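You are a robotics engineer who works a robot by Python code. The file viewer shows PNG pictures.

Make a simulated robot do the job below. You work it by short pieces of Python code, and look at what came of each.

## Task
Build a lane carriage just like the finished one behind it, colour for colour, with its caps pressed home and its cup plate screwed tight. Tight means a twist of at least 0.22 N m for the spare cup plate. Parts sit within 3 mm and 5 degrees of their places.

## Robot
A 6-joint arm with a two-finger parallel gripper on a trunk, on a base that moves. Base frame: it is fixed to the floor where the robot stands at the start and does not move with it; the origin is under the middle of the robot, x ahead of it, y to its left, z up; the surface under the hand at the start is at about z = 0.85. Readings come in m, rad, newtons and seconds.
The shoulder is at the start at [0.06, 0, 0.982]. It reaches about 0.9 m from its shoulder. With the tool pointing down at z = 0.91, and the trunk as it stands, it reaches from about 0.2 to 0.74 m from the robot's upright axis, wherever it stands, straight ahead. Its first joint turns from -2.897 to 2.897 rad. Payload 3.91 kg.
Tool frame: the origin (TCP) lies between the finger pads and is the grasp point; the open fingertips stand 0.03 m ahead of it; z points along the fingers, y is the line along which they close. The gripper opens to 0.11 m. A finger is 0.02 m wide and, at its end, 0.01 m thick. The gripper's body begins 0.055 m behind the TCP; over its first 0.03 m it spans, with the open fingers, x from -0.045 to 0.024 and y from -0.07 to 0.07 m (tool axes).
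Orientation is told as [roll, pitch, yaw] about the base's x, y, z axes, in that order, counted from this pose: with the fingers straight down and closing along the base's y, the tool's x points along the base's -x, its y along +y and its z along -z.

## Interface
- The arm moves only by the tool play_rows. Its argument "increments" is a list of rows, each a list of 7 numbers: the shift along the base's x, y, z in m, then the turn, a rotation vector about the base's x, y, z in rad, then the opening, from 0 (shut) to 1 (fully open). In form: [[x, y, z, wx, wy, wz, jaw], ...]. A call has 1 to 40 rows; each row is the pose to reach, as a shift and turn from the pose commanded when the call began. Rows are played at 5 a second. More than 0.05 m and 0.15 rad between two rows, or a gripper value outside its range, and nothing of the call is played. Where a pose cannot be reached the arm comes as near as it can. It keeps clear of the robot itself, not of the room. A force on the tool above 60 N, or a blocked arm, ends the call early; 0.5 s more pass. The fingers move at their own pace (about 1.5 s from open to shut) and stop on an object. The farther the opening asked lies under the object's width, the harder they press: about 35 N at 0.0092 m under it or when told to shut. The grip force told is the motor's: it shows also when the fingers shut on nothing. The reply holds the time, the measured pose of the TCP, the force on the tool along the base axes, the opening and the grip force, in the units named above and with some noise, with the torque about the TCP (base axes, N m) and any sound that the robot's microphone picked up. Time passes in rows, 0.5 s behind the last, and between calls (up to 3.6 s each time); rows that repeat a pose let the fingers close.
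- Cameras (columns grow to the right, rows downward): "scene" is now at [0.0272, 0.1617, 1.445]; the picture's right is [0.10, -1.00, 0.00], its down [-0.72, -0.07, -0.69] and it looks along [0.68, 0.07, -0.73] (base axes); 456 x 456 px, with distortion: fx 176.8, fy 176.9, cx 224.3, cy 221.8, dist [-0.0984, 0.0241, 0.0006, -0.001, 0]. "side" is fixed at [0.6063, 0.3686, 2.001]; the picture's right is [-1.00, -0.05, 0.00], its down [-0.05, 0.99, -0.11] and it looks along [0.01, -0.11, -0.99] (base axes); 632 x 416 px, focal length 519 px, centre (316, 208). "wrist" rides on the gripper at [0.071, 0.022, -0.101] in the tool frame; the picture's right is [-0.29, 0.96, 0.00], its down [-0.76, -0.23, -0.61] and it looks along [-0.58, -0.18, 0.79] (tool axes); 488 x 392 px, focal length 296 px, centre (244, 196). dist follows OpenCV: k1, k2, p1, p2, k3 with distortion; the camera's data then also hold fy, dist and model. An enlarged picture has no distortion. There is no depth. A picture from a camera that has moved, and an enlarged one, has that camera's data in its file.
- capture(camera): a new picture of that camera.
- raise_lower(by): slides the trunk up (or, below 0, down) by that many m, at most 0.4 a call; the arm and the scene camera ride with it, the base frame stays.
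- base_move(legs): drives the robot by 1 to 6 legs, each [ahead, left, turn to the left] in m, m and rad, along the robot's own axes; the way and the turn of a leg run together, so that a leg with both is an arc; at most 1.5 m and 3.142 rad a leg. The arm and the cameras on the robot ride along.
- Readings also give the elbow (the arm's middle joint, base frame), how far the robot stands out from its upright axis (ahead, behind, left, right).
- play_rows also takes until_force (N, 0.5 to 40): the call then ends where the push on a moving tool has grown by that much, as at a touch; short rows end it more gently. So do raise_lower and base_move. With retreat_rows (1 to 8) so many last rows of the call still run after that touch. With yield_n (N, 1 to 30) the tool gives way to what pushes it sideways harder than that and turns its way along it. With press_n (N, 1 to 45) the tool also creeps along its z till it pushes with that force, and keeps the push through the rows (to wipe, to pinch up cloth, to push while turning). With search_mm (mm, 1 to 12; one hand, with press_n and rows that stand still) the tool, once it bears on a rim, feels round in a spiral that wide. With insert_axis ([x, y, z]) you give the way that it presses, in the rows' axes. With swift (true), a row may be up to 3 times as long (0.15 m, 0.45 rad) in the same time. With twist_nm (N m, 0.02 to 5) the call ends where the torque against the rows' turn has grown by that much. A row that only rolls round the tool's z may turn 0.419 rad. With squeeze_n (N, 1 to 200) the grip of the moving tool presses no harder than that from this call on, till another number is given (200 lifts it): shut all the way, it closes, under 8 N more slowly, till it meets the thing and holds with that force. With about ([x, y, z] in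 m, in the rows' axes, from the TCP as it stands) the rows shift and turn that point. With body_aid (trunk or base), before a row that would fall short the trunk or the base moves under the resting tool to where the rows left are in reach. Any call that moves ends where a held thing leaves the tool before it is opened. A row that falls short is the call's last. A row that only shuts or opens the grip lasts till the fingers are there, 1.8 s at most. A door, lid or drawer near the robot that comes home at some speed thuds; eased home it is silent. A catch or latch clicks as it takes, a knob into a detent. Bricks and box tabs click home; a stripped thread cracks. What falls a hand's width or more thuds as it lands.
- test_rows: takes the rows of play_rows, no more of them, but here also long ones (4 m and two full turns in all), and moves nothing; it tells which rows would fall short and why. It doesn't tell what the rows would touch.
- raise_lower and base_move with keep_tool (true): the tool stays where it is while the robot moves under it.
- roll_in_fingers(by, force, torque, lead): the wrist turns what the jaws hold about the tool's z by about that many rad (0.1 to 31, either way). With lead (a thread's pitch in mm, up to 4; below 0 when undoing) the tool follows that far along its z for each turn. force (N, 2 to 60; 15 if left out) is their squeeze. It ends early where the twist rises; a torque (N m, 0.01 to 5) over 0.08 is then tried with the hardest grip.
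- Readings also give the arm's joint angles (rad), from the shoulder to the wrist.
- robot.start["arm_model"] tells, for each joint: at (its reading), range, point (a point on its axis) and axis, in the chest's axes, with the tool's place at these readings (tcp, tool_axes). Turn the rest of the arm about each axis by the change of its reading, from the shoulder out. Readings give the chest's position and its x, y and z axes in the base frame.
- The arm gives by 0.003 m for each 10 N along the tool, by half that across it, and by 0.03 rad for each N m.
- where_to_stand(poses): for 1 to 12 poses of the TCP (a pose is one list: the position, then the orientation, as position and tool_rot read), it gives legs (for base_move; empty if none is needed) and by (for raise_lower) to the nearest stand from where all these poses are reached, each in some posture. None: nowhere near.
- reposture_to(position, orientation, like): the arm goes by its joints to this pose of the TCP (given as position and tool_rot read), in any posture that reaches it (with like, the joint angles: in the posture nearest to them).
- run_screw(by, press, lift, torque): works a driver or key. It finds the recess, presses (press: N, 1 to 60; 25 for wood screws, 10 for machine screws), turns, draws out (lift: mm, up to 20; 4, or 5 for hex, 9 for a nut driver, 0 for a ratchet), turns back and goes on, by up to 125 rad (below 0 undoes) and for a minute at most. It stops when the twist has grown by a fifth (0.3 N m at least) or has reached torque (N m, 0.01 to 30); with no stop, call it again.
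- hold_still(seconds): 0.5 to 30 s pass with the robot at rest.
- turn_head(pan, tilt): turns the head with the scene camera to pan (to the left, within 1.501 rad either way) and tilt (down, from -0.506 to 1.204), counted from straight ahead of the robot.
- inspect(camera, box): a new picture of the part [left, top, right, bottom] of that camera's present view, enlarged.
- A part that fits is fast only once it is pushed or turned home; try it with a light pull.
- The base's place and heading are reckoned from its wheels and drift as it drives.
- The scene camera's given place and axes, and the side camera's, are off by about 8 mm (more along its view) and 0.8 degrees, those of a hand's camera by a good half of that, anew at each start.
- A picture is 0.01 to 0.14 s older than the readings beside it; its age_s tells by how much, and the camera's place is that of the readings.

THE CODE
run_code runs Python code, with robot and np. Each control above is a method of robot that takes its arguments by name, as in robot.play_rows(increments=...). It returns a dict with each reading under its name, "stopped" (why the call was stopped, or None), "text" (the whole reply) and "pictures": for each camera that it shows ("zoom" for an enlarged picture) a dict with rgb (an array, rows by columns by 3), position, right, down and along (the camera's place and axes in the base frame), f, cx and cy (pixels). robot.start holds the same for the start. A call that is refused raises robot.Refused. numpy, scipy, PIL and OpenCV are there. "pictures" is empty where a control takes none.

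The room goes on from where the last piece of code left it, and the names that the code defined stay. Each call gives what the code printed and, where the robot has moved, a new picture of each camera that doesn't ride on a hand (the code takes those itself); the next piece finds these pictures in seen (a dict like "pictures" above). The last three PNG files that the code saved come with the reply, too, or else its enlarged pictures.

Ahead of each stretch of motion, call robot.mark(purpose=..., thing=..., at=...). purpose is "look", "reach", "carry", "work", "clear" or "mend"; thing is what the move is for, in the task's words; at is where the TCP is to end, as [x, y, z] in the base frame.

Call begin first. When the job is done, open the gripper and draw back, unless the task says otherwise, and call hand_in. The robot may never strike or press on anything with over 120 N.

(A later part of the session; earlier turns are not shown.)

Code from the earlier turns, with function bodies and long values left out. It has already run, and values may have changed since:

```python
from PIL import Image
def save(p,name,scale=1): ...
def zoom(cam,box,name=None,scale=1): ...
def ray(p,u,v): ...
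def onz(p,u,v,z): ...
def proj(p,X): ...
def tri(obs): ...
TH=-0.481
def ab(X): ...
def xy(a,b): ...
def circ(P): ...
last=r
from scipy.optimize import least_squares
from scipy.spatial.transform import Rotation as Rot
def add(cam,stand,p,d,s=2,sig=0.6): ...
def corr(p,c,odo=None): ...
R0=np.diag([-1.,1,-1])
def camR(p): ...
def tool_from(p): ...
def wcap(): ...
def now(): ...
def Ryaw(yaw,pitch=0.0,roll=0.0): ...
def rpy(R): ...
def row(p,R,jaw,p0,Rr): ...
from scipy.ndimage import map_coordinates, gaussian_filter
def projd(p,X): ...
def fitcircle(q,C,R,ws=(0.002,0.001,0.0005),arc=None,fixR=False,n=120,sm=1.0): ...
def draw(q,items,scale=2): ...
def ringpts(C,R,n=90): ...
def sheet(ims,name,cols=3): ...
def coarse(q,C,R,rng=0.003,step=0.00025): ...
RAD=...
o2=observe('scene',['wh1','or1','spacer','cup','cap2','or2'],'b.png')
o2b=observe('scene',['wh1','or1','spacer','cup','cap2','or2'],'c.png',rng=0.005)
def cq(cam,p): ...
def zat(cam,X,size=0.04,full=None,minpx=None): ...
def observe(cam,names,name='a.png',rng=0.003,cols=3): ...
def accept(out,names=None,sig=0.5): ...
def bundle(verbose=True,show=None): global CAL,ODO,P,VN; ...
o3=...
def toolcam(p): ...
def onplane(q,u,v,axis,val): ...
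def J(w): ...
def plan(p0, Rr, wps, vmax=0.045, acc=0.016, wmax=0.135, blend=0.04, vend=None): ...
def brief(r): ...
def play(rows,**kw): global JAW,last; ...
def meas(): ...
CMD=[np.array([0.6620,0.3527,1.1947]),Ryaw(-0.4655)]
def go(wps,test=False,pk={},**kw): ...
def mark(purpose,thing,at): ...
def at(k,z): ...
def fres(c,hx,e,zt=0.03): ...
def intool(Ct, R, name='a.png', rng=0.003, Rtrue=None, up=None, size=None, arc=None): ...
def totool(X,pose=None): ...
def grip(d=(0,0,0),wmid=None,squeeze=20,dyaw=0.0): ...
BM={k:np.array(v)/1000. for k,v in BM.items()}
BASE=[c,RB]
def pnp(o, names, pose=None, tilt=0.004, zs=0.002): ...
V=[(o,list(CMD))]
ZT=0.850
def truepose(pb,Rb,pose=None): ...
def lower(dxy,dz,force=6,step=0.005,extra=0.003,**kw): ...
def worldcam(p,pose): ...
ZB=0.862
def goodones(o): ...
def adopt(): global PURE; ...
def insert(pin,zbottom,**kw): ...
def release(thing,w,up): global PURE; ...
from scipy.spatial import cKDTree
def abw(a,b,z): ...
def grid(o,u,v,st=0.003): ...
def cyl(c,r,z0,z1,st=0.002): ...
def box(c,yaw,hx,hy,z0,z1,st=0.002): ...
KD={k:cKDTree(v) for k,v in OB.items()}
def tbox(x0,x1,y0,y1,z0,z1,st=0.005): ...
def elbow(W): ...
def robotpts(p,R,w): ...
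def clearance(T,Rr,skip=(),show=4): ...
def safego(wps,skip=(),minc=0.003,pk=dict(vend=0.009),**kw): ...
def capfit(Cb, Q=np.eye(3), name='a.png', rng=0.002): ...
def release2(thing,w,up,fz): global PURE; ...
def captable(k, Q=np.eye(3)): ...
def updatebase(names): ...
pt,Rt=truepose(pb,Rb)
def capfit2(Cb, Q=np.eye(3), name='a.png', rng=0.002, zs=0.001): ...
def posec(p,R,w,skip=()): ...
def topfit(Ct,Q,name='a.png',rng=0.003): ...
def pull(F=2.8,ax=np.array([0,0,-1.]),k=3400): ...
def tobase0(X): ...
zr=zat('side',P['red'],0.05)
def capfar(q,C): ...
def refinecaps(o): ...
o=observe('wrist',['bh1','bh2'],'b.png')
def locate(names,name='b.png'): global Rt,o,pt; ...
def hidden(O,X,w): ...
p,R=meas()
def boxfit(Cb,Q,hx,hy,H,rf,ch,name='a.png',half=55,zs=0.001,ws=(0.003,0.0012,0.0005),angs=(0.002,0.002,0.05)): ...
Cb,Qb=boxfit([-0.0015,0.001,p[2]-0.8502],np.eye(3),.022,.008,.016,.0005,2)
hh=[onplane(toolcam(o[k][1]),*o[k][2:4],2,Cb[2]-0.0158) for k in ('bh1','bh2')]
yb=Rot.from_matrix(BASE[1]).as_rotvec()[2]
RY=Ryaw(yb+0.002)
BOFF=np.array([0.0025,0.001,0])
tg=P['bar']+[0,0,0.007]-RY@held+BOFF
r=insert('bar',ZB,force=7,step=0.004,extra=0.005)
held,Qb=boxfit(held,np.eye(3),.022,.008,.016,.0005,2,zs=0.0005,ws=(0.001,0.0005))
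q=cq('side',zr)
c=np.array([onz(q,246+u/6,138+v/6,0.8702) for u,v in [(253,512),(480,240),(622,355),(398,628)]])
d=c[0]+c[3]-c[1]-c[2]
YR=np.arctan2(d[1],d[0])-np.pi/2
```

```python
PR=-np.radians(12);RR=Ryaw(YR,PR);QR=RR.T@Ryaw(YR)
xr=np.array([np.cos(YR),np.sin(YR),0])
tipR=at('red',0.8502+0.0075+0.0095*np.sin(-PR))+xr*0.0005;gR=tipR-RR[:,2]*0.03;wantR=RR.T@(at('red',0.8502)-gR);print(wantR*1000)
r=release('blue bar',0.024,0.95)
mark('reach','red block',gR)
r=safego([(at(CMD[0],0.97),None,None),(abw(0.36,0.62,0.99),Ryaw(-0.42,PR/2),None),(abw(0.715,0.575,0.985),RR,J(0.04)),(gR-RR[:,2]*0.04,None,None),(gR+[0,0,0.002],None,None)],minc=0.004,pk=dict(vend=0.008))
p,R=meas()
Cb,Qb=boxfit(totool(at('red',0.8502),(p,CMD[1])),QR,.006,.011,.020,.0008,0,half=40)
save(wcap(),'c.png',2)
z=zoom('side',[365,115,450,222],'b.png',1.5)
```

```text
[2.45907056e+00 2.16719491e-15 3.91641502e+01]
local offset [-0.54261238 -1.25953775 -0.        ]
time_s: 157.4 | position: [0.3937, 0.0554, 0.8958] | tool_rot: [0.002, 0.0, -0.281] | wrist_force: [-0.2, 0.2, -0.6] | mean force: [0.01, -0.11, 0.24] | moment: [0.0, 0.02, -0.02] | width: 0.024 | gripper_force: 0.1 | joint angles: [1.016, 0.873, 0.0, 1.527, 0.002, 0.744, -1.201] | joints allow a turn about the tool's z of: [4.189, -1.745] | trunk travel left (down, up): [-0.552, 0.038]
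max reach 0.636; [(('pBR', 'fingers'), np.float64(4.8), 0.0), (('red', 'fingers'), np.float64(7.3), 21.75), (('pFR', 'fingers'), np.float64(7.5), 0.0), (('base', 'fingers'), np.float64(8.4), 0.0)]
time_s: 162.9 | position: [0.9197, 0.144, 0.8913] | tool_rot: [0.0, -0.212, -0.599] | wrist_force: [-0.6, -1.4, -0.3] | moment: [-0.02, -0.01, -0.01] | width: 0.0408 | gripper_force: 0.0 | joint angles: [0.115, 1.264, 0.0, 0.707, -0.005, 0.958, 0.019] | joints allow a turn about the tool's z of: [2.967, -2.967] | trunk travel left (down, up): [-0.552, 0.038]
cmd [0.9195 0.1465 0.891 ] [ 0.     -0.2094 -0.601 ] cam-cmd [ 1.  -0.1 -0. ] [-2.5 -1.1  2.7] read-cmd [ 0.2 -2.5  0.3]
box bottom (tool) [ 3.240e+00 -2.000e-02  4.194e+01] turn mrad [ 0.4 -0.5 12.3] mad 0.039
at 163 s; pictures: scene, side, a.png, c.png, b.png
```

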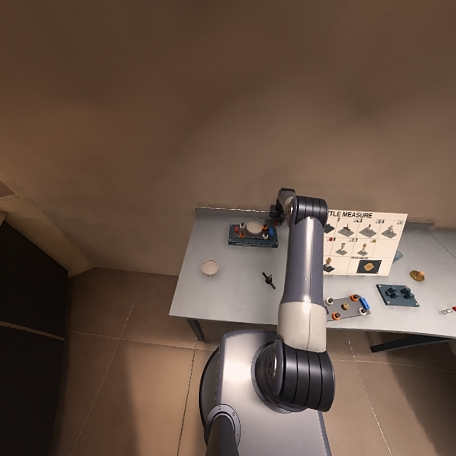

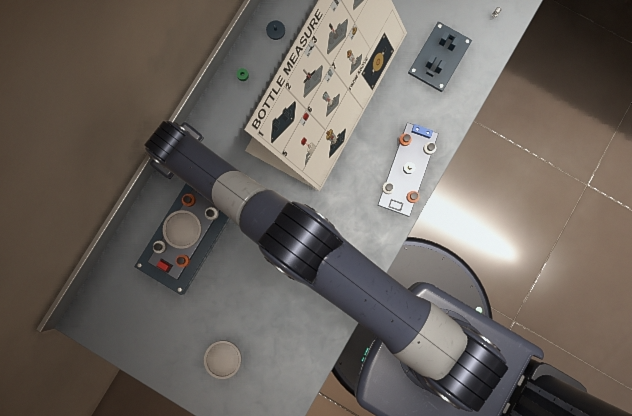

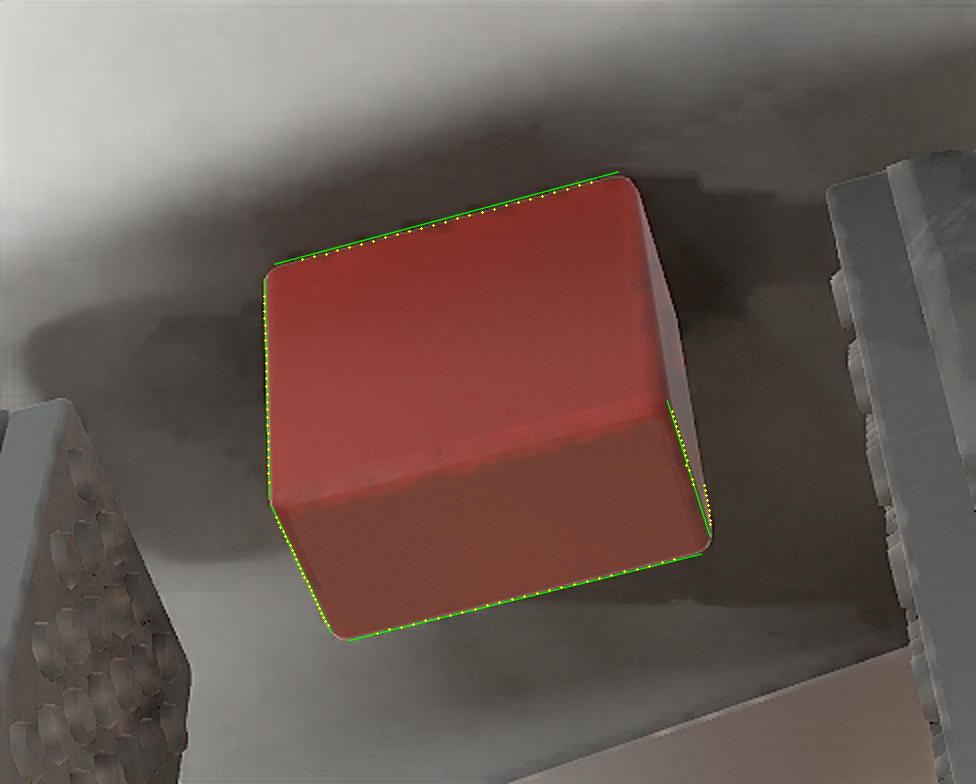

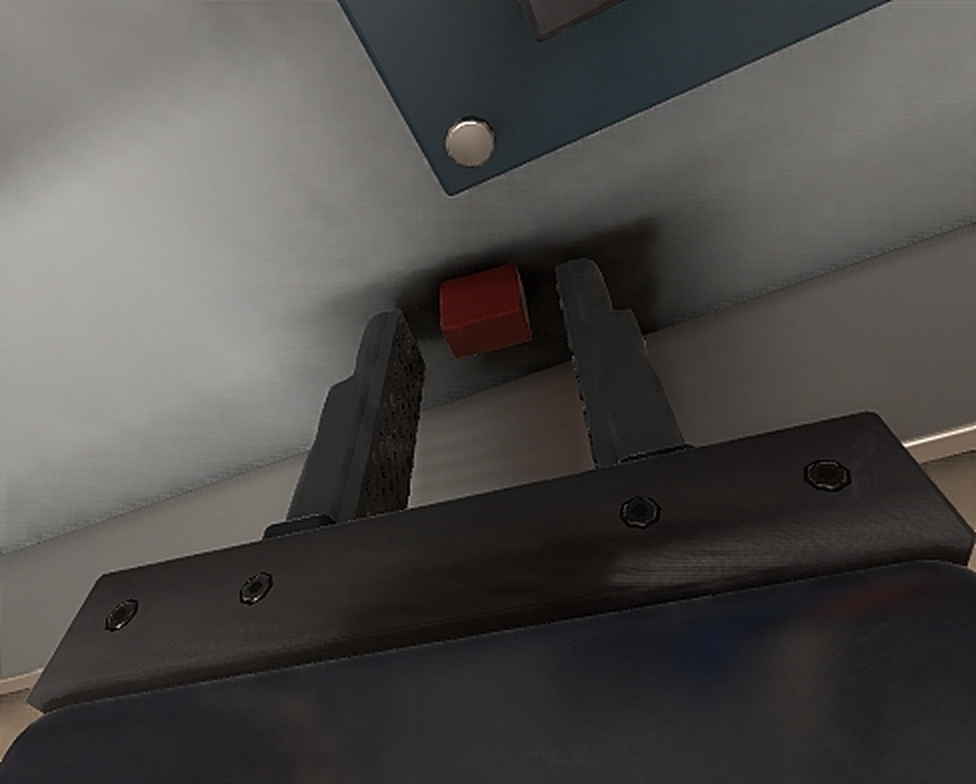

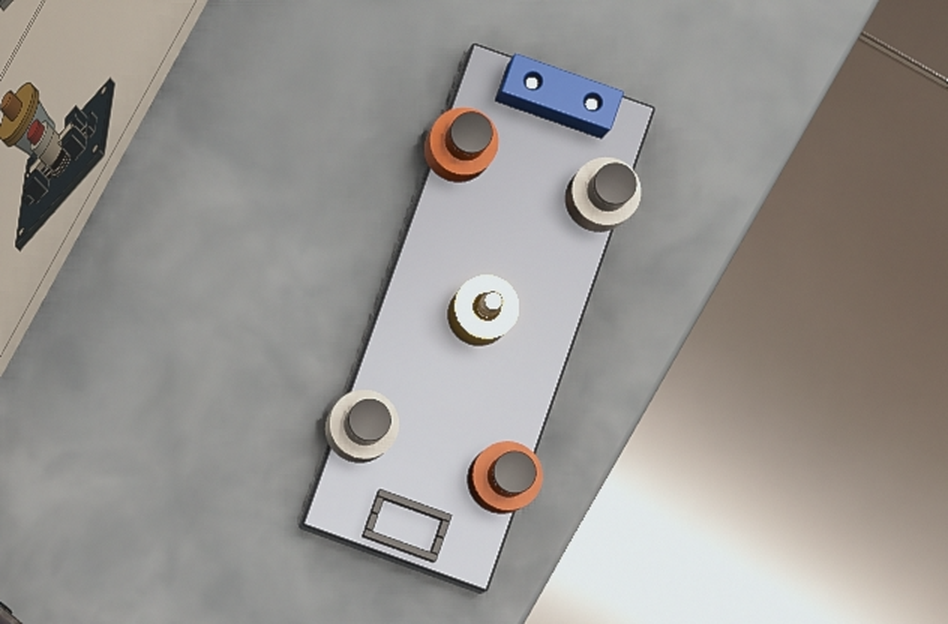

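```python
Cb,Qb=boxfit(totool(at('red',0.8502),(p,CMD[1])),QR,.006,.011,.020,.0013,0,half=40)
updatebase(['stud','dB','dF'])
r=grip(CMD[1]@(Cb-wantR),0.032,squeeze=20,dyaw=-0.01);del KD['red'];HELDW=0.022
assert 0.018<r['width']<0.024
held,Qb=boxfit(wantR,QR,.006,.011,.020,.0013,0,half=40,zs=0.0007)
yb=Rot.from_matrix(BASE[1]).as_rotvec()[2];RY=Ryaw(yb+np.pi/2,PR);BOFF=np.array([0.0015,0.0005,0])
mark('carry','red block',at('pocket',ZB)-RY@held)
tg=P['pocket']+[0,0,0.008]-RY@held+BOFF
r=safego([(CMD[0]-RR[:,2]*0.04,None,None),(abw(0.715,0.575,0.99),None,None),(abw(0.42,0.61,0.995),Ryaw(0.55,PR),None),(at(tg,0.97),RY,None),(tg,None,None)],pk=dict(vend=0.008,blend=0.04))
held,Qb=boxfit(held,QR,.006,.011,.020,.0013,0,half=40,zs=0.0005,ws=(0.001,0.0005))
locate(['cFL','cBL','stud']);save(wcap(),'c.png',2)
print('part-pocket',BASE[1].T@(pt+Rt@held-P['pocket'])*1000,'turn',Rot.from_matrix(Rt@Qb@Ryaw(yb+np.pi/2).T).as_rotvec()*1000)
```

```text
box bottom (tool) [ 3.92  0.19 40.56] turn mrad [ 0.4 -0.2 11.8] mad 0.014
stud d(mm) [ 0.28 -0.14] R 2.97 mad 0.033 n 120
dB d(mm) [ 0.28 -0.52] R 2.08 mad 0.016 n 120
dF d(mm) [ 0.22 -0.53] R 2.14 mad 0.018 n 120
plate moved (mm, mm, mrad) [ 0.16 -0.38  0.94] res 0.18
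time_s: 164.3 | position: [0.9177, 0.1456, 0.8895] | tool_rot: [0.0, -0.208, -0.612] | wrist_force: [-0.3, 0.2, -0.4] | moment: [-0.01, 0.02, -0.01] | width: 0.0212 | gripper_force: 20.3 | joint angles: [0.115, 1.262, 0.0, 0.714, -0.01, 0.958, 0.037] | joints allow a turn about the tool's z of: [2.967, -2.967] | trunk travel left (down, up): [-0.552, 0.038]
box bottom (tool) [ 1.37  0.28 39.6 ] turn mrad [ 0.3  0.  -1.6] mad 0.019
max reach 0.632; [(('pBL', 'fingers'), np.float64(9.1), 21.0), (('pFL', 'fingers'), np.float64(9.9), 21.0), (('wall', 'body'), np.float64(14.3), 0.0), (('base', 'fingers'), np.float64(20.5), 21.0)]
time_s: 169.0 | position: [0.4421, 0.216, 0.9136] | tool_rot: [-0.001, -0.211, 1.286] | wrist_force: [-0.1, 0.5, -0.6] | moment: [0.0, -0.04, 0.0] | width: 0.021 | gripper_force: 20.1 | joint angles: [0.885, 0.663, 0.0, 1.925, 0.148, 0.742, -2.756] | joints allow a turn about the tool's z of: [5.76, -0.175] | trunk travel left (down, up): [-0.552, 0.038]
cmd [0.4422 0.2186 0.914 ] [ 0.     -0.2094  1.2837] cam-cmd [-2.3 -2.1  2.1] [0.1 3.3 3. ] read-cmd [-0.1 -2.6 -0.4]
box bottom (tool) [ 1.54  0.28 39.6 ] turn mrad [ 0.3  0.  -0.9] mad 0.020
cFL d(mm) [-0.02 -0.16] R 7.95 mad 0.045 n 120
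cBL d(mm) [ 0.63 -0.25] R 7.95 mad 0.030 n 118
stud not in view
good ['cFL', 'cBL']
base offset mm/mrad [ 2.19  1.04 -0.78 -0.15  0.08  1.13] sd [0.19 0.17 0.32 3.99 3.96 3.36] res [ 0. -0. -0.  0.]
part-pocket [-0.42019708 -0.87643639  8.75484467] turn [ 0.03139612 -0.39365719 -0.23976176]
at 169 s; pictures: scene, side, a.png, b.png, c.png
```

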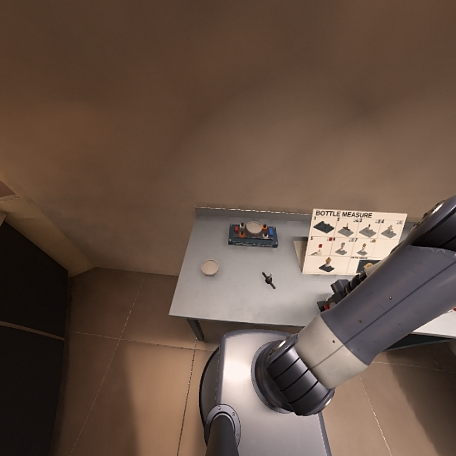

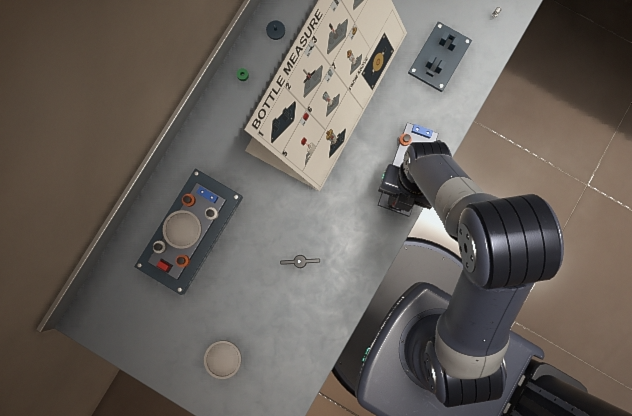

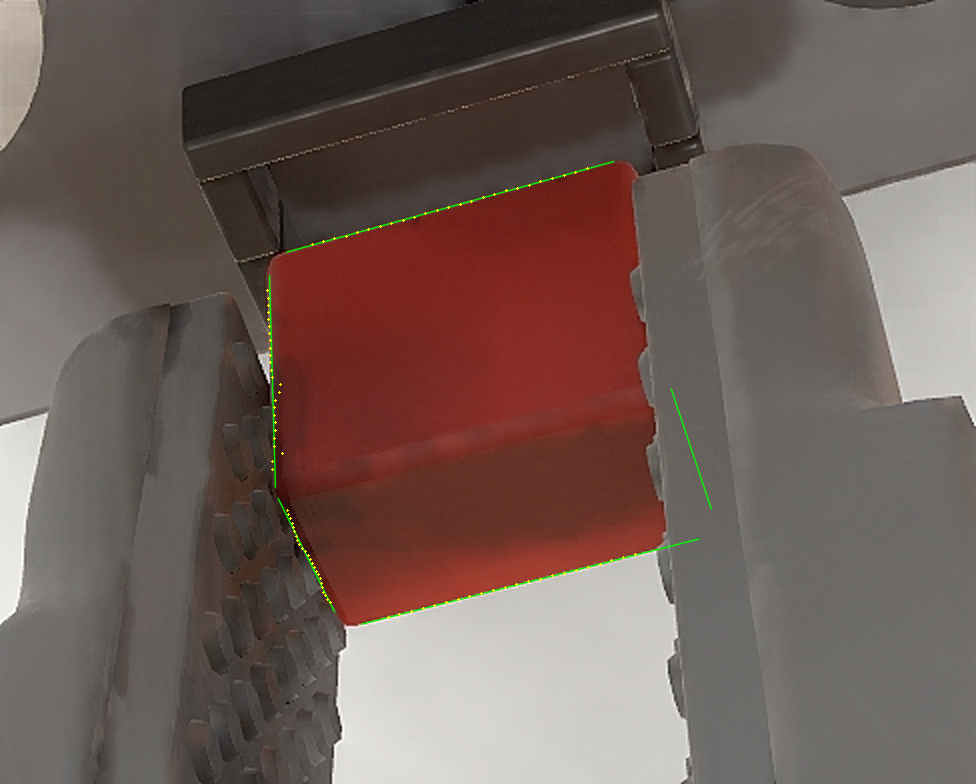

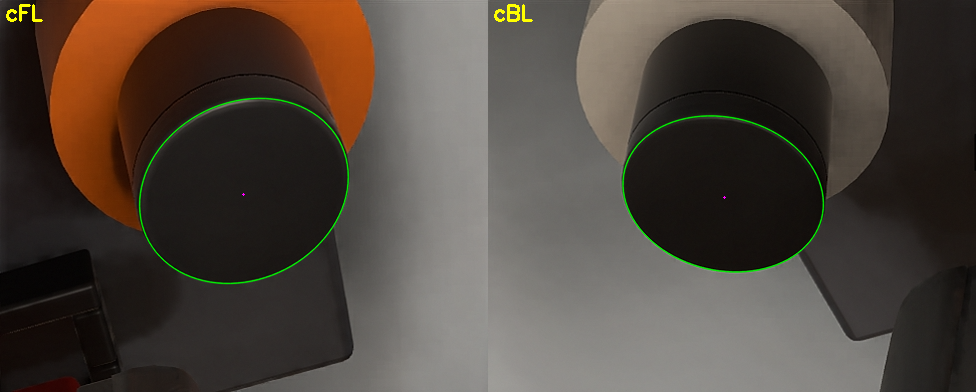

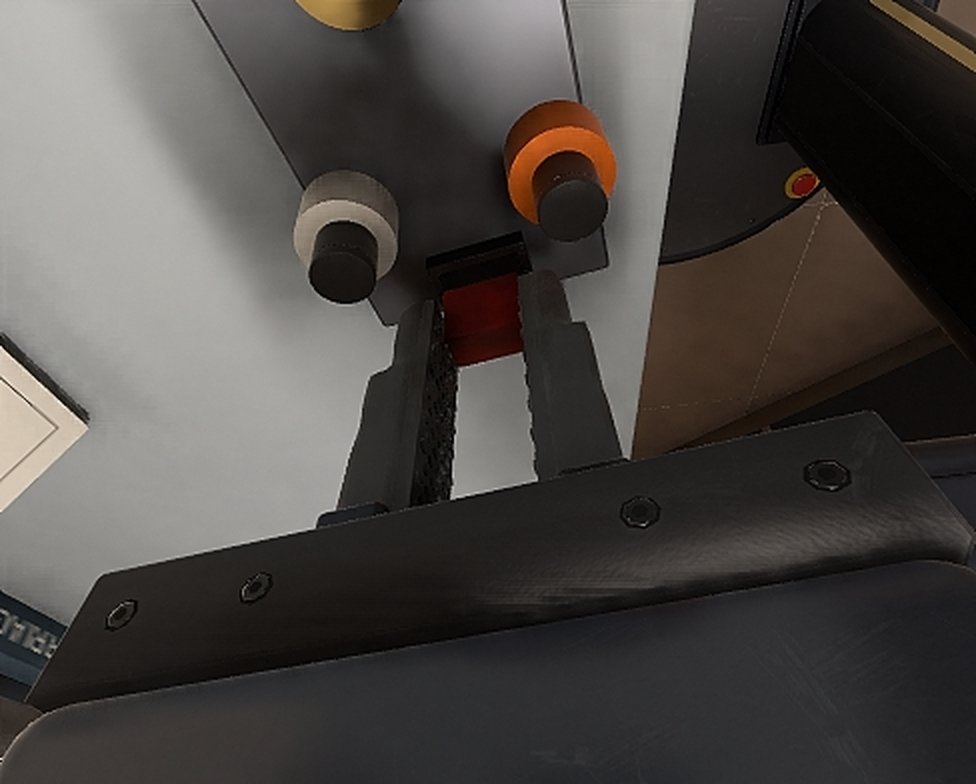

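```python
q=worldcam(zoom('wrist',[200,105,280,185]),(pt,Rt));q['rgb']=np.uint8(255*(q['rgb']/255)**0.6)
rect=lambda hx,hy,z:np.array([BASE[0]+BASE[1]@np.array([a*hx,.087+b*hy,z]) for a,b in ((1,1),(1,-1),(-1,-1),(-1,1))])
Image.fromarray(draw(q,[(rect(.0116,.0066,-.019),(0,255,0),True),(rect(.0146,.0096,-.024),(255,255,0),True)],2)).save('e.png')
held[1]=0.0001
r=insert('pocket',ZB,force=6,step=0.003,extra=0.005)
held2,Qb=boxfit(held,QR,.006,.011,.020,.0013,0,half=40,zs=0.0005,ws=(0.001,0.0005),name='d.png')
locate(['cFL','cBL'],'d.png');save(wcap(),'c.png',2)
print('part-pocket floor',BASE[1].T@(pt+Rt@held-at('pocket',ZB))*1000)
z=zoom('wrist',[200,115,280,195]);save(np.uint8(255*(z['rgb']/255)**0.6),'d.png',2)
```

```text
time_s: 170.6 | position: [0.4424, 0.2165, 0.9073] | tool_rot: [-0.001, -0.209, 1.286] | wrist_force: [0.2, -0.2, 1.8] | moment: [0.02, -0.02, 0.01] | width: 0.021 | gripper_force: 20.4 | joint angles: [0.88, 0.684, 0.0, 1.925, 0.154, 0.719, -2.758] | joints allow a turn about the tool's z of: [5.76, -0.175] | trunk travel left (down, up): [-0.552, 0.038] | stopped in row 5: the force on the tool changed by as much as was asked; the commanded pose now lies on the row's line, as far along as the tool got
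stopped: stopped in row 5: the force on the tool changed by as much as was asked; the commanded pose now lies on the row's line, as far along as the tool got | went down 7.7 of 13.8 mm xy dev [ 2.1 -1.1  0. ]
box bottom (tool) [ 1.45  0.29 39.68] turn mrad [ 0.1 -0.  -2.4] mad 0.033
cFL d(mm) [1.21 0.01] R 7.84 mad 0.046 n 119
cBL d(mm) [1.15 0.07] R 7.85 mad 0.036 n 118
good ['cFL', 'cBL']
base offset mm/mrad [-1.14  0.49 -0.25 -0.06  0.01  1.43] sd [0.2  0.17 0.31 3.98 3.95 3.51] res [ 0.  0. -0.  0.]
part-pocket floor [ 1.35717    -0.14899142  6.37274696]
at 171 s; pictures: scene, side, e.png, c.png, d.png
```

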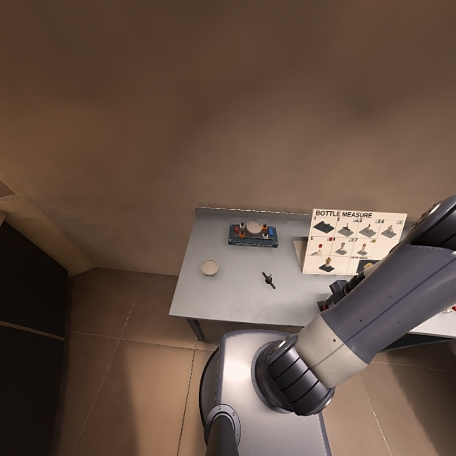

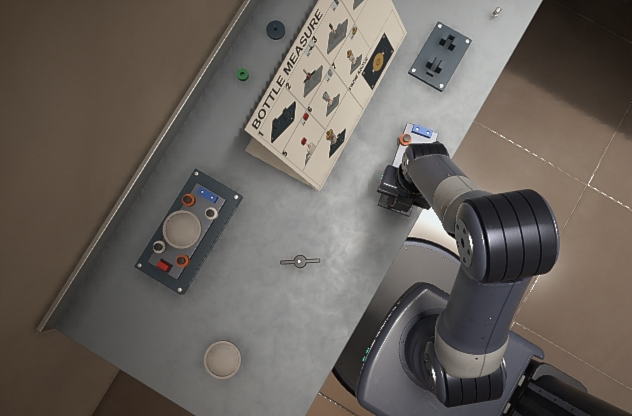

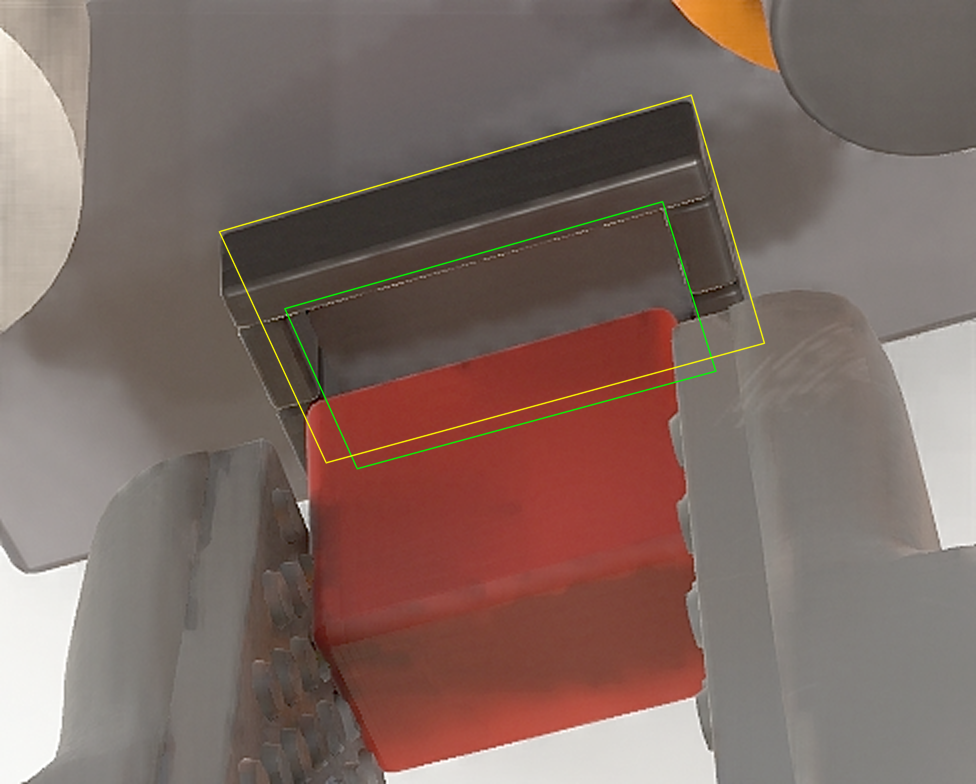

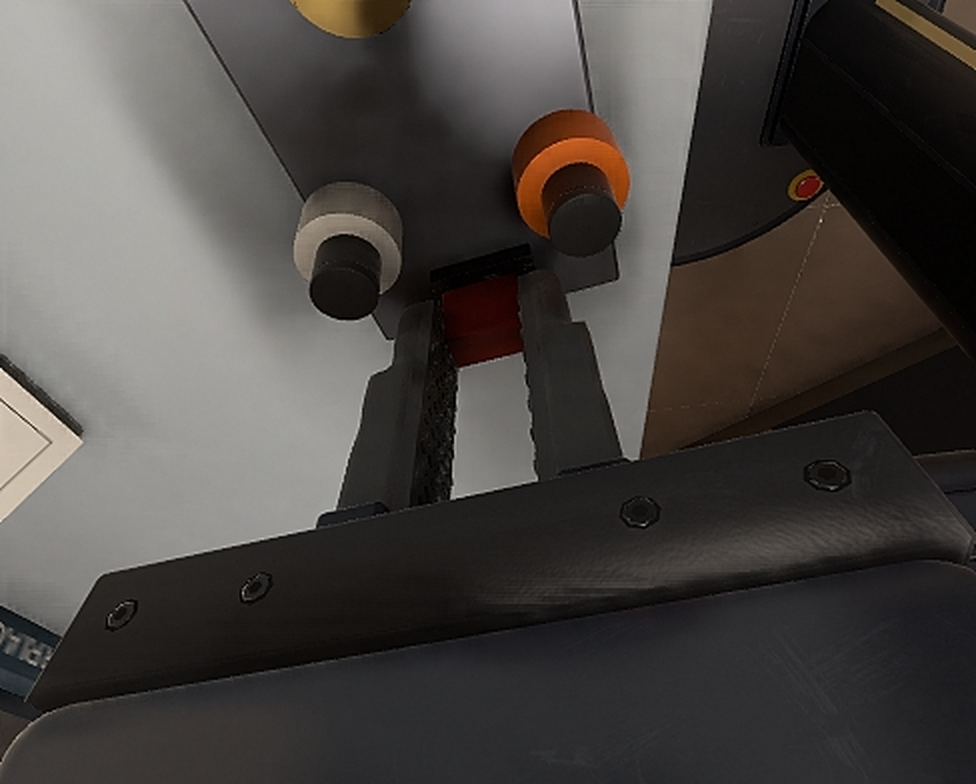

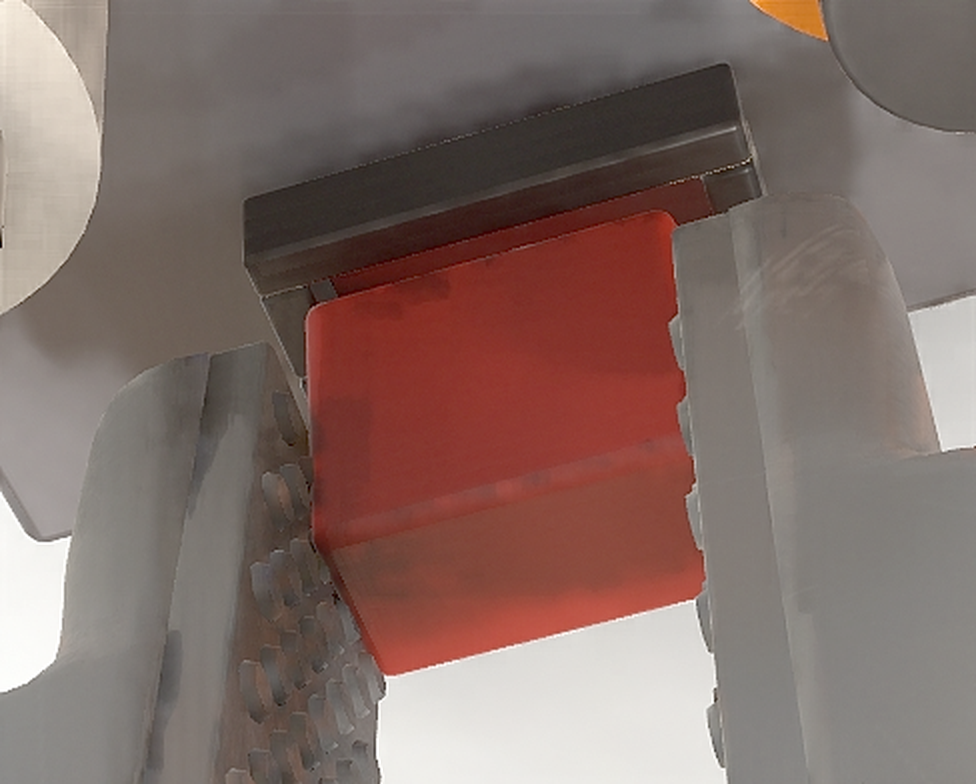

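```python
adopt();mark('mend','red block',at('pocket',ZB)-RY@held)
d=BASE[1]@np.array([-0.0012,0,0.0015])
r=play([np.r_[d*[0.2,0.2,1],0,0,0,0],np.r_[d,0,0,0,0]]);CMD[0]=CMD[0]+d
locate(['cFL','cBL'],'d.png')
print('part-pocket floor',BASE[1].T@(pt+Rt@held-at('pocket',ZB))*1000)
z=zoom('wrist',[200,115,280,195]);save(np.uint8(255*(z['rgb']/255)**0.6),'d.png',2)
```

```text
time_s: 171.8 | position: [0.4423, 0.2174, 0.9085] | tool_rot: [-0.001, -0.211, 1.286] | wrist_force: [-0.3, -0.2, -0.3] | moment: [0.04, 0.01, 0.0] | width: 0.021 | gripper_force: 20.4 | joint angles: [0.883, 0.681, 0.0, 1.929, 0.152, 0.719, -2.759] | joints allow a turn about the tool's z of: [5.76, -0.175] | trunk travel left (down, up): [-0.552, 0.038]
cFL d(mm) [0.56 0.28] R 7.87 mad 0.041 n 119
cBL d(mm) [0.85 0.36] R 7.89 mad 0.030 n 119
good ['cFL', 'cBL']
base offset mm/mrad [ 0.1  -0.53  0.98  0.16 -0.18  1.41] sd [0.2  0.17 0.32 3.99 3.96 3.48] res [-0.  0.  0. -0.]
part-pocket floor [0.03360508 0.33110856 6.87794856]
at 172 s; pictures: scene, side, d.png
```

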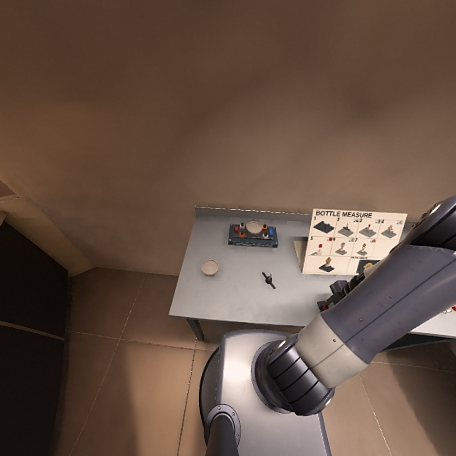

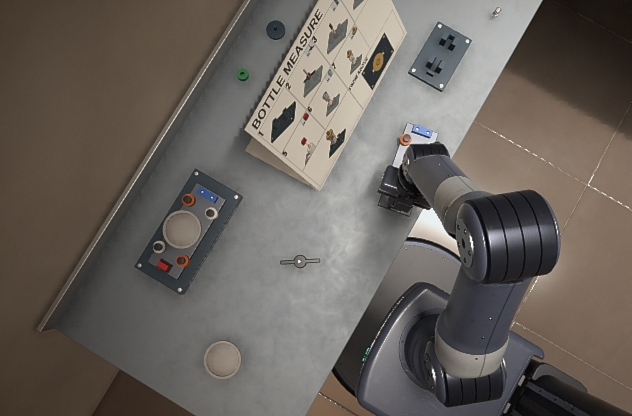

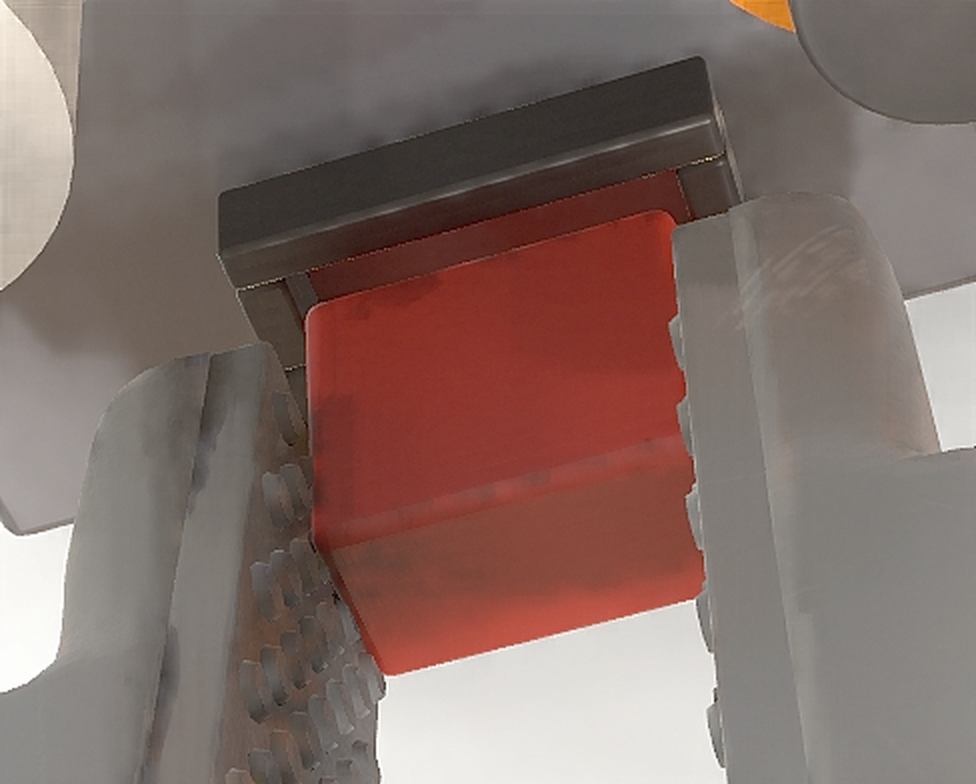

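```python
adopt();mark('carry','red block',at('pocket',ZB)-RY@held)
r=lower(BASE[1]@np.array([0,-0.00015,0]),0.0075,force=6,step=0.003,extra=0.005)
locate(['cFL','cBL'],'d.png')
print('part-pocket floor',BASE[1].T@(pt+Rt@held-at('pocket',ZB))*1000)
z=zoom('wrist',[200,115,280,195]);save(np.uint8(255*(z['rgb']/255)**0.6),'d.png',2)
```

```text
time_s: 173.6 | position: [0.441, 0.2159, 0.9022] | tool_rot: [0.001, -0.211, 1.286] | wrist_force: [-0.2, 0.9, 0.9] | moment: [0.01, 0.02, 0.0] | width: 0.021 | gripper_force: 20.2 | joint angles: [0.883, 0.702, 0.0, 1.927, 0.155, 0.703, -2.763] | joints allow a turn about the tool's z of: [5.76, -0.175] | trunk travel left (down, up): [-0.552, 0.038] | stopped in row 6: the force on the tool changed by as much as was asked; the commanded pose now lies on the row's line, as far along as the tool got
stopped: stopped in row 6: the force on the tool changed by as much as was asked; the commanded pose now lies on the row's line, as far along as the tool got | went down 5.5 of 7.5 mm xy dev [ 0.2 -1.6  0. ]
cFL d(mm) [0.15 0.41] R 7.96 mad 0.041 n 118
cBL d(mm) [1.05 0.29] R 7.98 mad 0.028 n 118
good ['cFL', 'cBL']
base offset mm/mrad [-0.01  0.03  1.22  0.19 -0.2   1.36] sd [0.21 0.18 0.31 3.99 3.96 3.67] res [-0.  0.  0. -0.]
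part-pocket floor [0.17074421 0.14949088 0.17454085]
at 174 s; pictures: scene, side, d.png
```

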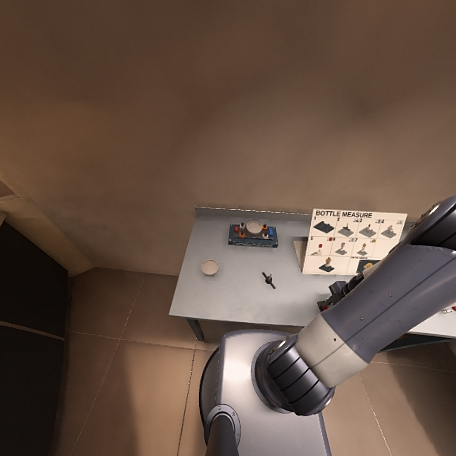

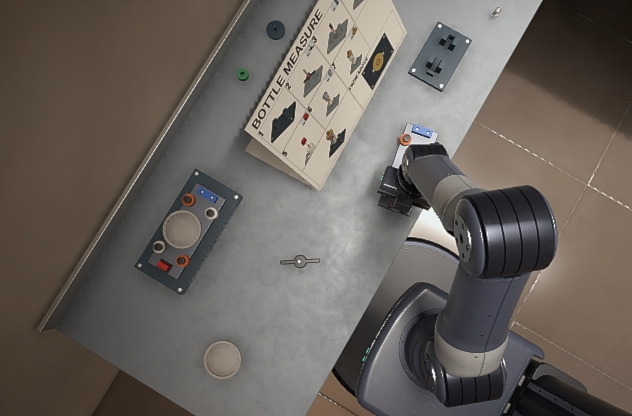

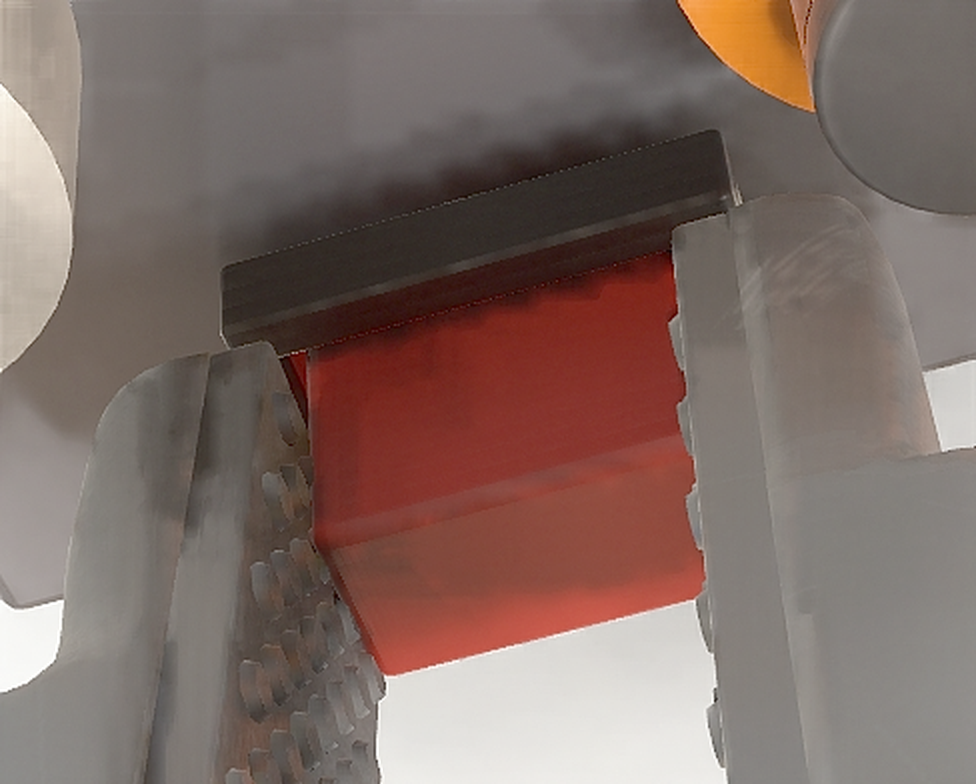

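```python
r=release('red block',0.029,0.95)
KD['bar']=cKDTree(box(P['bar'],yb,.022,.008,ZB,ZB+.016))
YC=yb+np.pi/2;RC=Ryaw(YC)
mark('reach','cup plate',at('cup',ZT+0.0415))
r=safego([(at(CMD[0],0.965),None,None),(abw(0.32,0.62,0.985),Ryaw(YC,PR/3),J(0.075)),(at('cup',0.975),RC,J(0.102)),(at('cup',ZT+0.043),None,None)],minc=0.002,pk=dict(vend=0.008))
KD['redin']=cKDTree(box(P['pocket'],yb,.011,.006,ZB,ZB+.02))
p,R=meas()
f=intool(totool(at('cup',0.8738),(p,CMD[1])),0.0397,rng=0.004,size=0.11)
updatebase(['stud','dB','dF'])
z=zoom('side',[365,115,450,222],'b.png',1.5)
save(wcap(),'c.png',2)
f=intool(f['C'],0.0397,rng=0.001,size=0.11)
```

```text
local offset [-0.69942542 -1.16999801 -0.        ]
time_s: 174.1 | position: [0.4419, 0.2182, 0.9004] | tool_rot: [0.001, -0.211, 1.286] | wrist_force: [-0.1, -1.2, 0.0] | mean force: [-0.15, -0.26, 0.67] | moment: [-0.02, 0.0, -0.02] | width: 0.0291 | gripper_force: 0.0 | joint angles: [0.881, 0.702, 0.0, 1.929, 0.155, 0.702, -2.761] | joints allow a turn about the tool's z of: [5.76, -0.175] | trunk travel left (down, up): [-0.552, 0.038]
max reach 0.448; [(('pBL', 'fingers'), np.float64(7.3), 0.0), (('pFL', 'fingers'), np.float64(7.5), 0.0), (('cup', 'fingers'), np.float64(10.1), 16.25), (('base', 'fingers'), np.float64(17.3), 0.0)]
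time_s: 178.8 | position: [0.7947, 0.578, 0.8921] | tool_rot: [-0.002, -0.002, 1.28] | wrist_force: [-1.1, -0.4, 0.8] | moment: [0.01, 0.04, 0.0] | width: 0.1017 | gripper_force: 0.0 | joint angles: [-0.597, 0.846, 0.0, 1.602, 0.003, 0.691, -1.152] | joints allow a turn about the tool's z of: [4.014, -1.745] | trunk travel left (down, up): [-0.552, 0.038]
cmd [0.7953 0.5806 0.893 ] [0.     0.     1.2837] cam-cmd [-1.5 -1.2 -0.2] [ 0.5 -0.7 -3.5] read-cmd [-0.6 -2.6 -0.9]
in tool: at given z [-0.27 -0.65 18.63] R 39.096 mad 0.031 n 120 by radius [-1.51 -1.03 20.62]
stud d(mm) [0.34 0.02] R 2.97 mad 0.031 n 120
dB d(mm) [ 0.42 -0.39] R 2.08 mad 0.016 n 120
dF d(mm) [ 0.35 -0.41] R 2.14 mad 0.017 n 120
plate moved (mm, mm, mrad) [ 0.16 -0.38  0.96] res 0.18
in tool: at given z [-0.26 -0.67 18.63] R 39.091 mad 0.037 n 119 by radius [-1.51 -1.05 20.64]
at 179 s; pictures: scene, side, b.png, c.png, a.png
```

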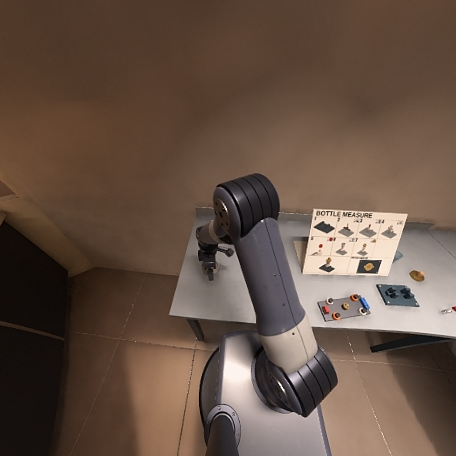

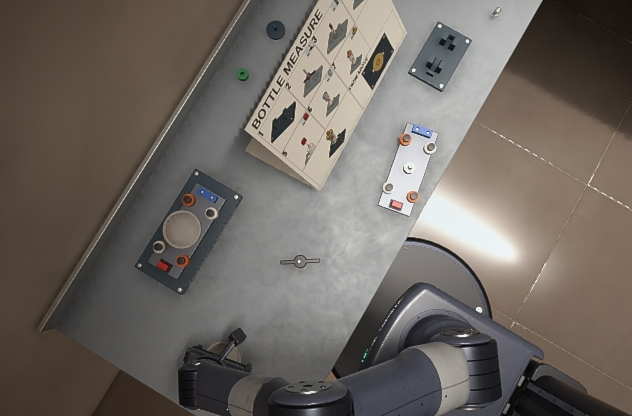

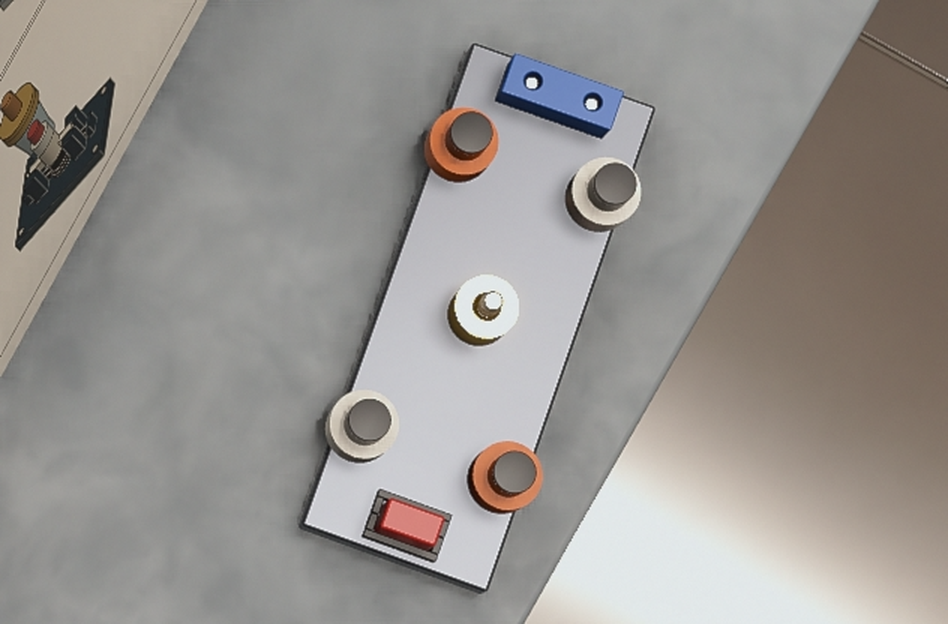

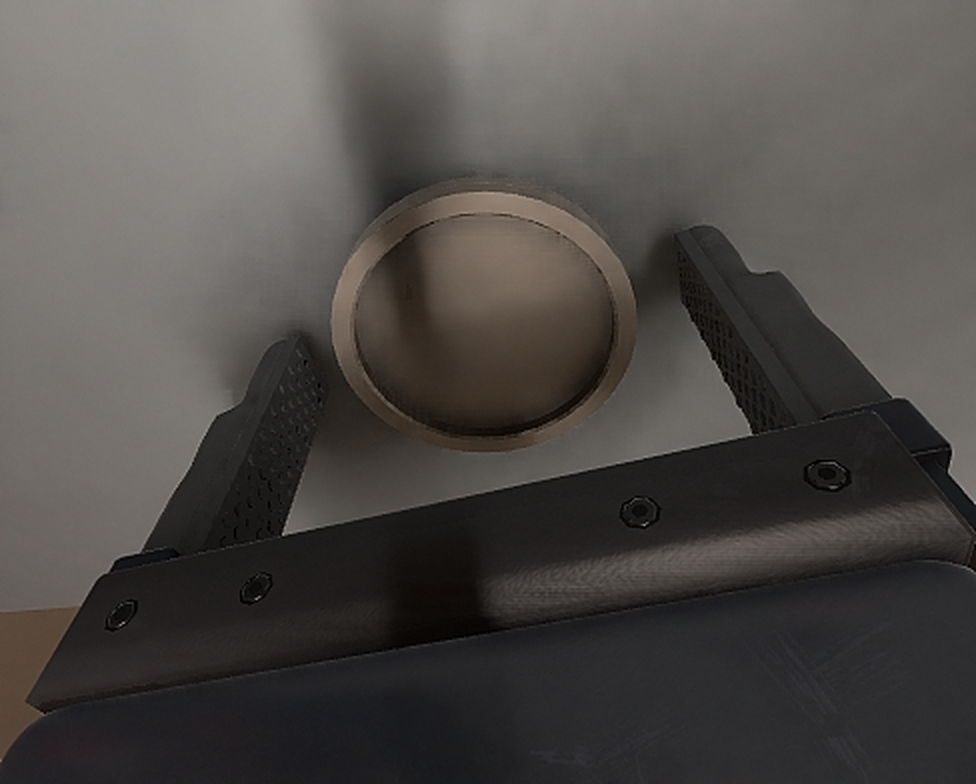

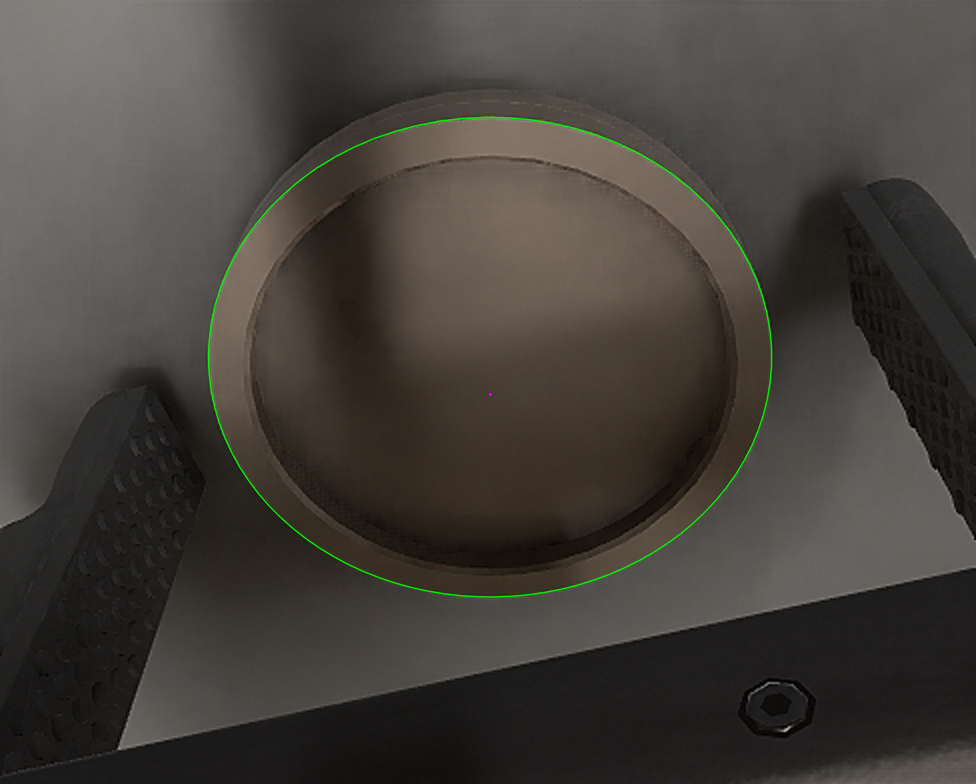

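```python
for oo in (o3,o2,o2b):
    for k,zz in (('cup',0.8738),('wh1',0.8642),('or2',0.8642)):
        q=cq(oo[k][0],oo[k][1]);g=fitcircle(q,onz(q,*oo[k][2:4],zz),RAD[k]-(0.0007 if k=='cup' else 0),ws=(0.001,0.0006));print(oo[k][0],k,round(g['R']*1000,3),end='; ')
print()
q=f['q'];a0=np.arctan2(q['position'][1],q['position'][0])
for h in (0.010,0.011,0.012):
    g=fitcircle(q,f['C']+[0,0,h],f['R'],ws=(0.001,0.0005),arc=[(a0-0.9,a0+0.9)],fixR=True);print(h,(g['C']-f['C'])*1000,g['mad']*1000)
```

```text
side cup 39.479; side wh1 13.067; side or2 13.025; scene cup 39.492; scene wh1 13.063; scene or2 12.896; scene cup 39.451; scene wh1 13.04; scene or2 12.852; 
0.01 [ 0.01803731  0.02401089 10.        ] 0.03204695303537369
0.011 [-0.26037591 -0.0464235  11.        ] 0.052313009097713914
0.012 [-0.54507777 -0.11527157 12.        ] 0.07037261693886715
at 179 s; pictures: none, as the robot has not moved
```

```python
RCUP=0.03946
f=intool(f['C'],0.0391,rng=0.001,size=0.1,Rtrue=RCUP)
r=grip(CMD[1]@(f['C2']-[0,0,0.0187]),0.088,squeeze=16);del KD['cup'];HELDW=0.079
assert 0.074<r['width']<0.082
f=intool([0,0,0.0187],RCUP,rng=0.002,size=0.1);held=f['C2']+[0,0,0.023]
BOFF=np.array([0.0008,0.001,0])
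mark('carry','cup plate',at('stud',0.882)-RC@held)
tg=P['stud']+[0,0,0.006]-RC@held+BOFF
r=safego([(at(CMD[0],0.985),None,None),(abw(0.325,0.62,0.99),None,None),(at(tg,0.98),RC,None),(tg,None,None)],pk=dict(vend=0.008,blend=0.035))
f=intool(f['C2'],RCUP,rng=0.001,size=0.1);held=f['C2']+[0,0,0.023]
locate(['cFR','cBR','cFL','cBL']);save(wcap(),'c.png',2)
print('hub-stud',(pt+Rt@held-P['stud'])*1000,'tilt',rpy(Rt))
```

```text
in tool: at given z [-0.26 -0.67 18.63] R 39.087 mad 0.030 n 120 by radius [-1.02 -0.9  19.86]
time_s: 180.9 | position: [0.7955, 0.5783, 0.8926] | tool_rot: [-0.002, -0.004, 1.28] | wrist_force: [0.9, 0.7, 3.2] | moment: [-0.01, 0.01, 0.03] | width: 0.0773 | gripper_force: 16.7 | joint angles: [-0.597, 0.85, 0.0, 1.595, 0.005, 0.693, -1.152] | joints allow a turn about the tool's z of: [4.014, -1.745] | trunk travel left (down, up): [-0.552, 0.038]
in tool: at given z [ 0.25  0.07 18.7 ] R 39.472 mad 0.065 n 113 by radius [ 0.27  0.08 18.66]
max reach 0.450; [(('base', 'fingers'), np.float64(32.1), 19.0)]
time_s: 185.8 | position: [0.4183, 0.1401, 0.9383] | tool_rot: [0.0, -0.001, 1.282] | wrist_force: [0.0, -0.4, 0.0] | moment: [-0.03, 0.01, 0.01] | width: 0.0773 | gripper_force: 16.8 | joint angles: [0.93, 0.641, 0.0, 1.812, 0.0, 0.689, -2.679] | joints allow a turn about the tool's z of: [5.585, -0.349] | trunk travel left (down, up): [-0.552, 0.038]
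cmd [0.4187 0.1426 0.9377] [0.     0.     1.2837] cam-cmd [-0.3 -1.7  0.4] [-1.   1.  -1.9] read-cmd [-0.4 -2.5  0.6]
in tool: at given z [ 0.31  0.08 18.66] R 39.482 mad 0.064 n 113 by radius [ 0.35  0.1  18.59]
cFR d(mm) [ 0.49 -0.87] R 7.98 mad 0.009 n 102
cBR d(mm) [ 0.61 -0.68] R 7.84 mad 0.040 n 120
cFL d(mm) [ 0.12 -0.8 ] R 7.85 mad 0.047 n 111
cBL d(mm) [ 0.19 -0.66] R 7.86 mad 0.045 n 102
good ['cFR', 'cBR', 'cFL', 'cBL']
base offset mm/mrad [ 0.69  1.01 -0.72  1.45 -1.43  4.87] sd [0.05 0.05 0.15 1.99 2.33 0.62] res [ 0.2  0.  -0.2  0.  -0.1  0.1  0.2 -0.2]
hub-stud [ 0.08388418 -0.07052648  6.79155547] tilt [9.52097807e-04 1.79905112e-03 1.27886889e+00]
at 186 s; pictures: scene, side, a.png, b.png, c.png
```

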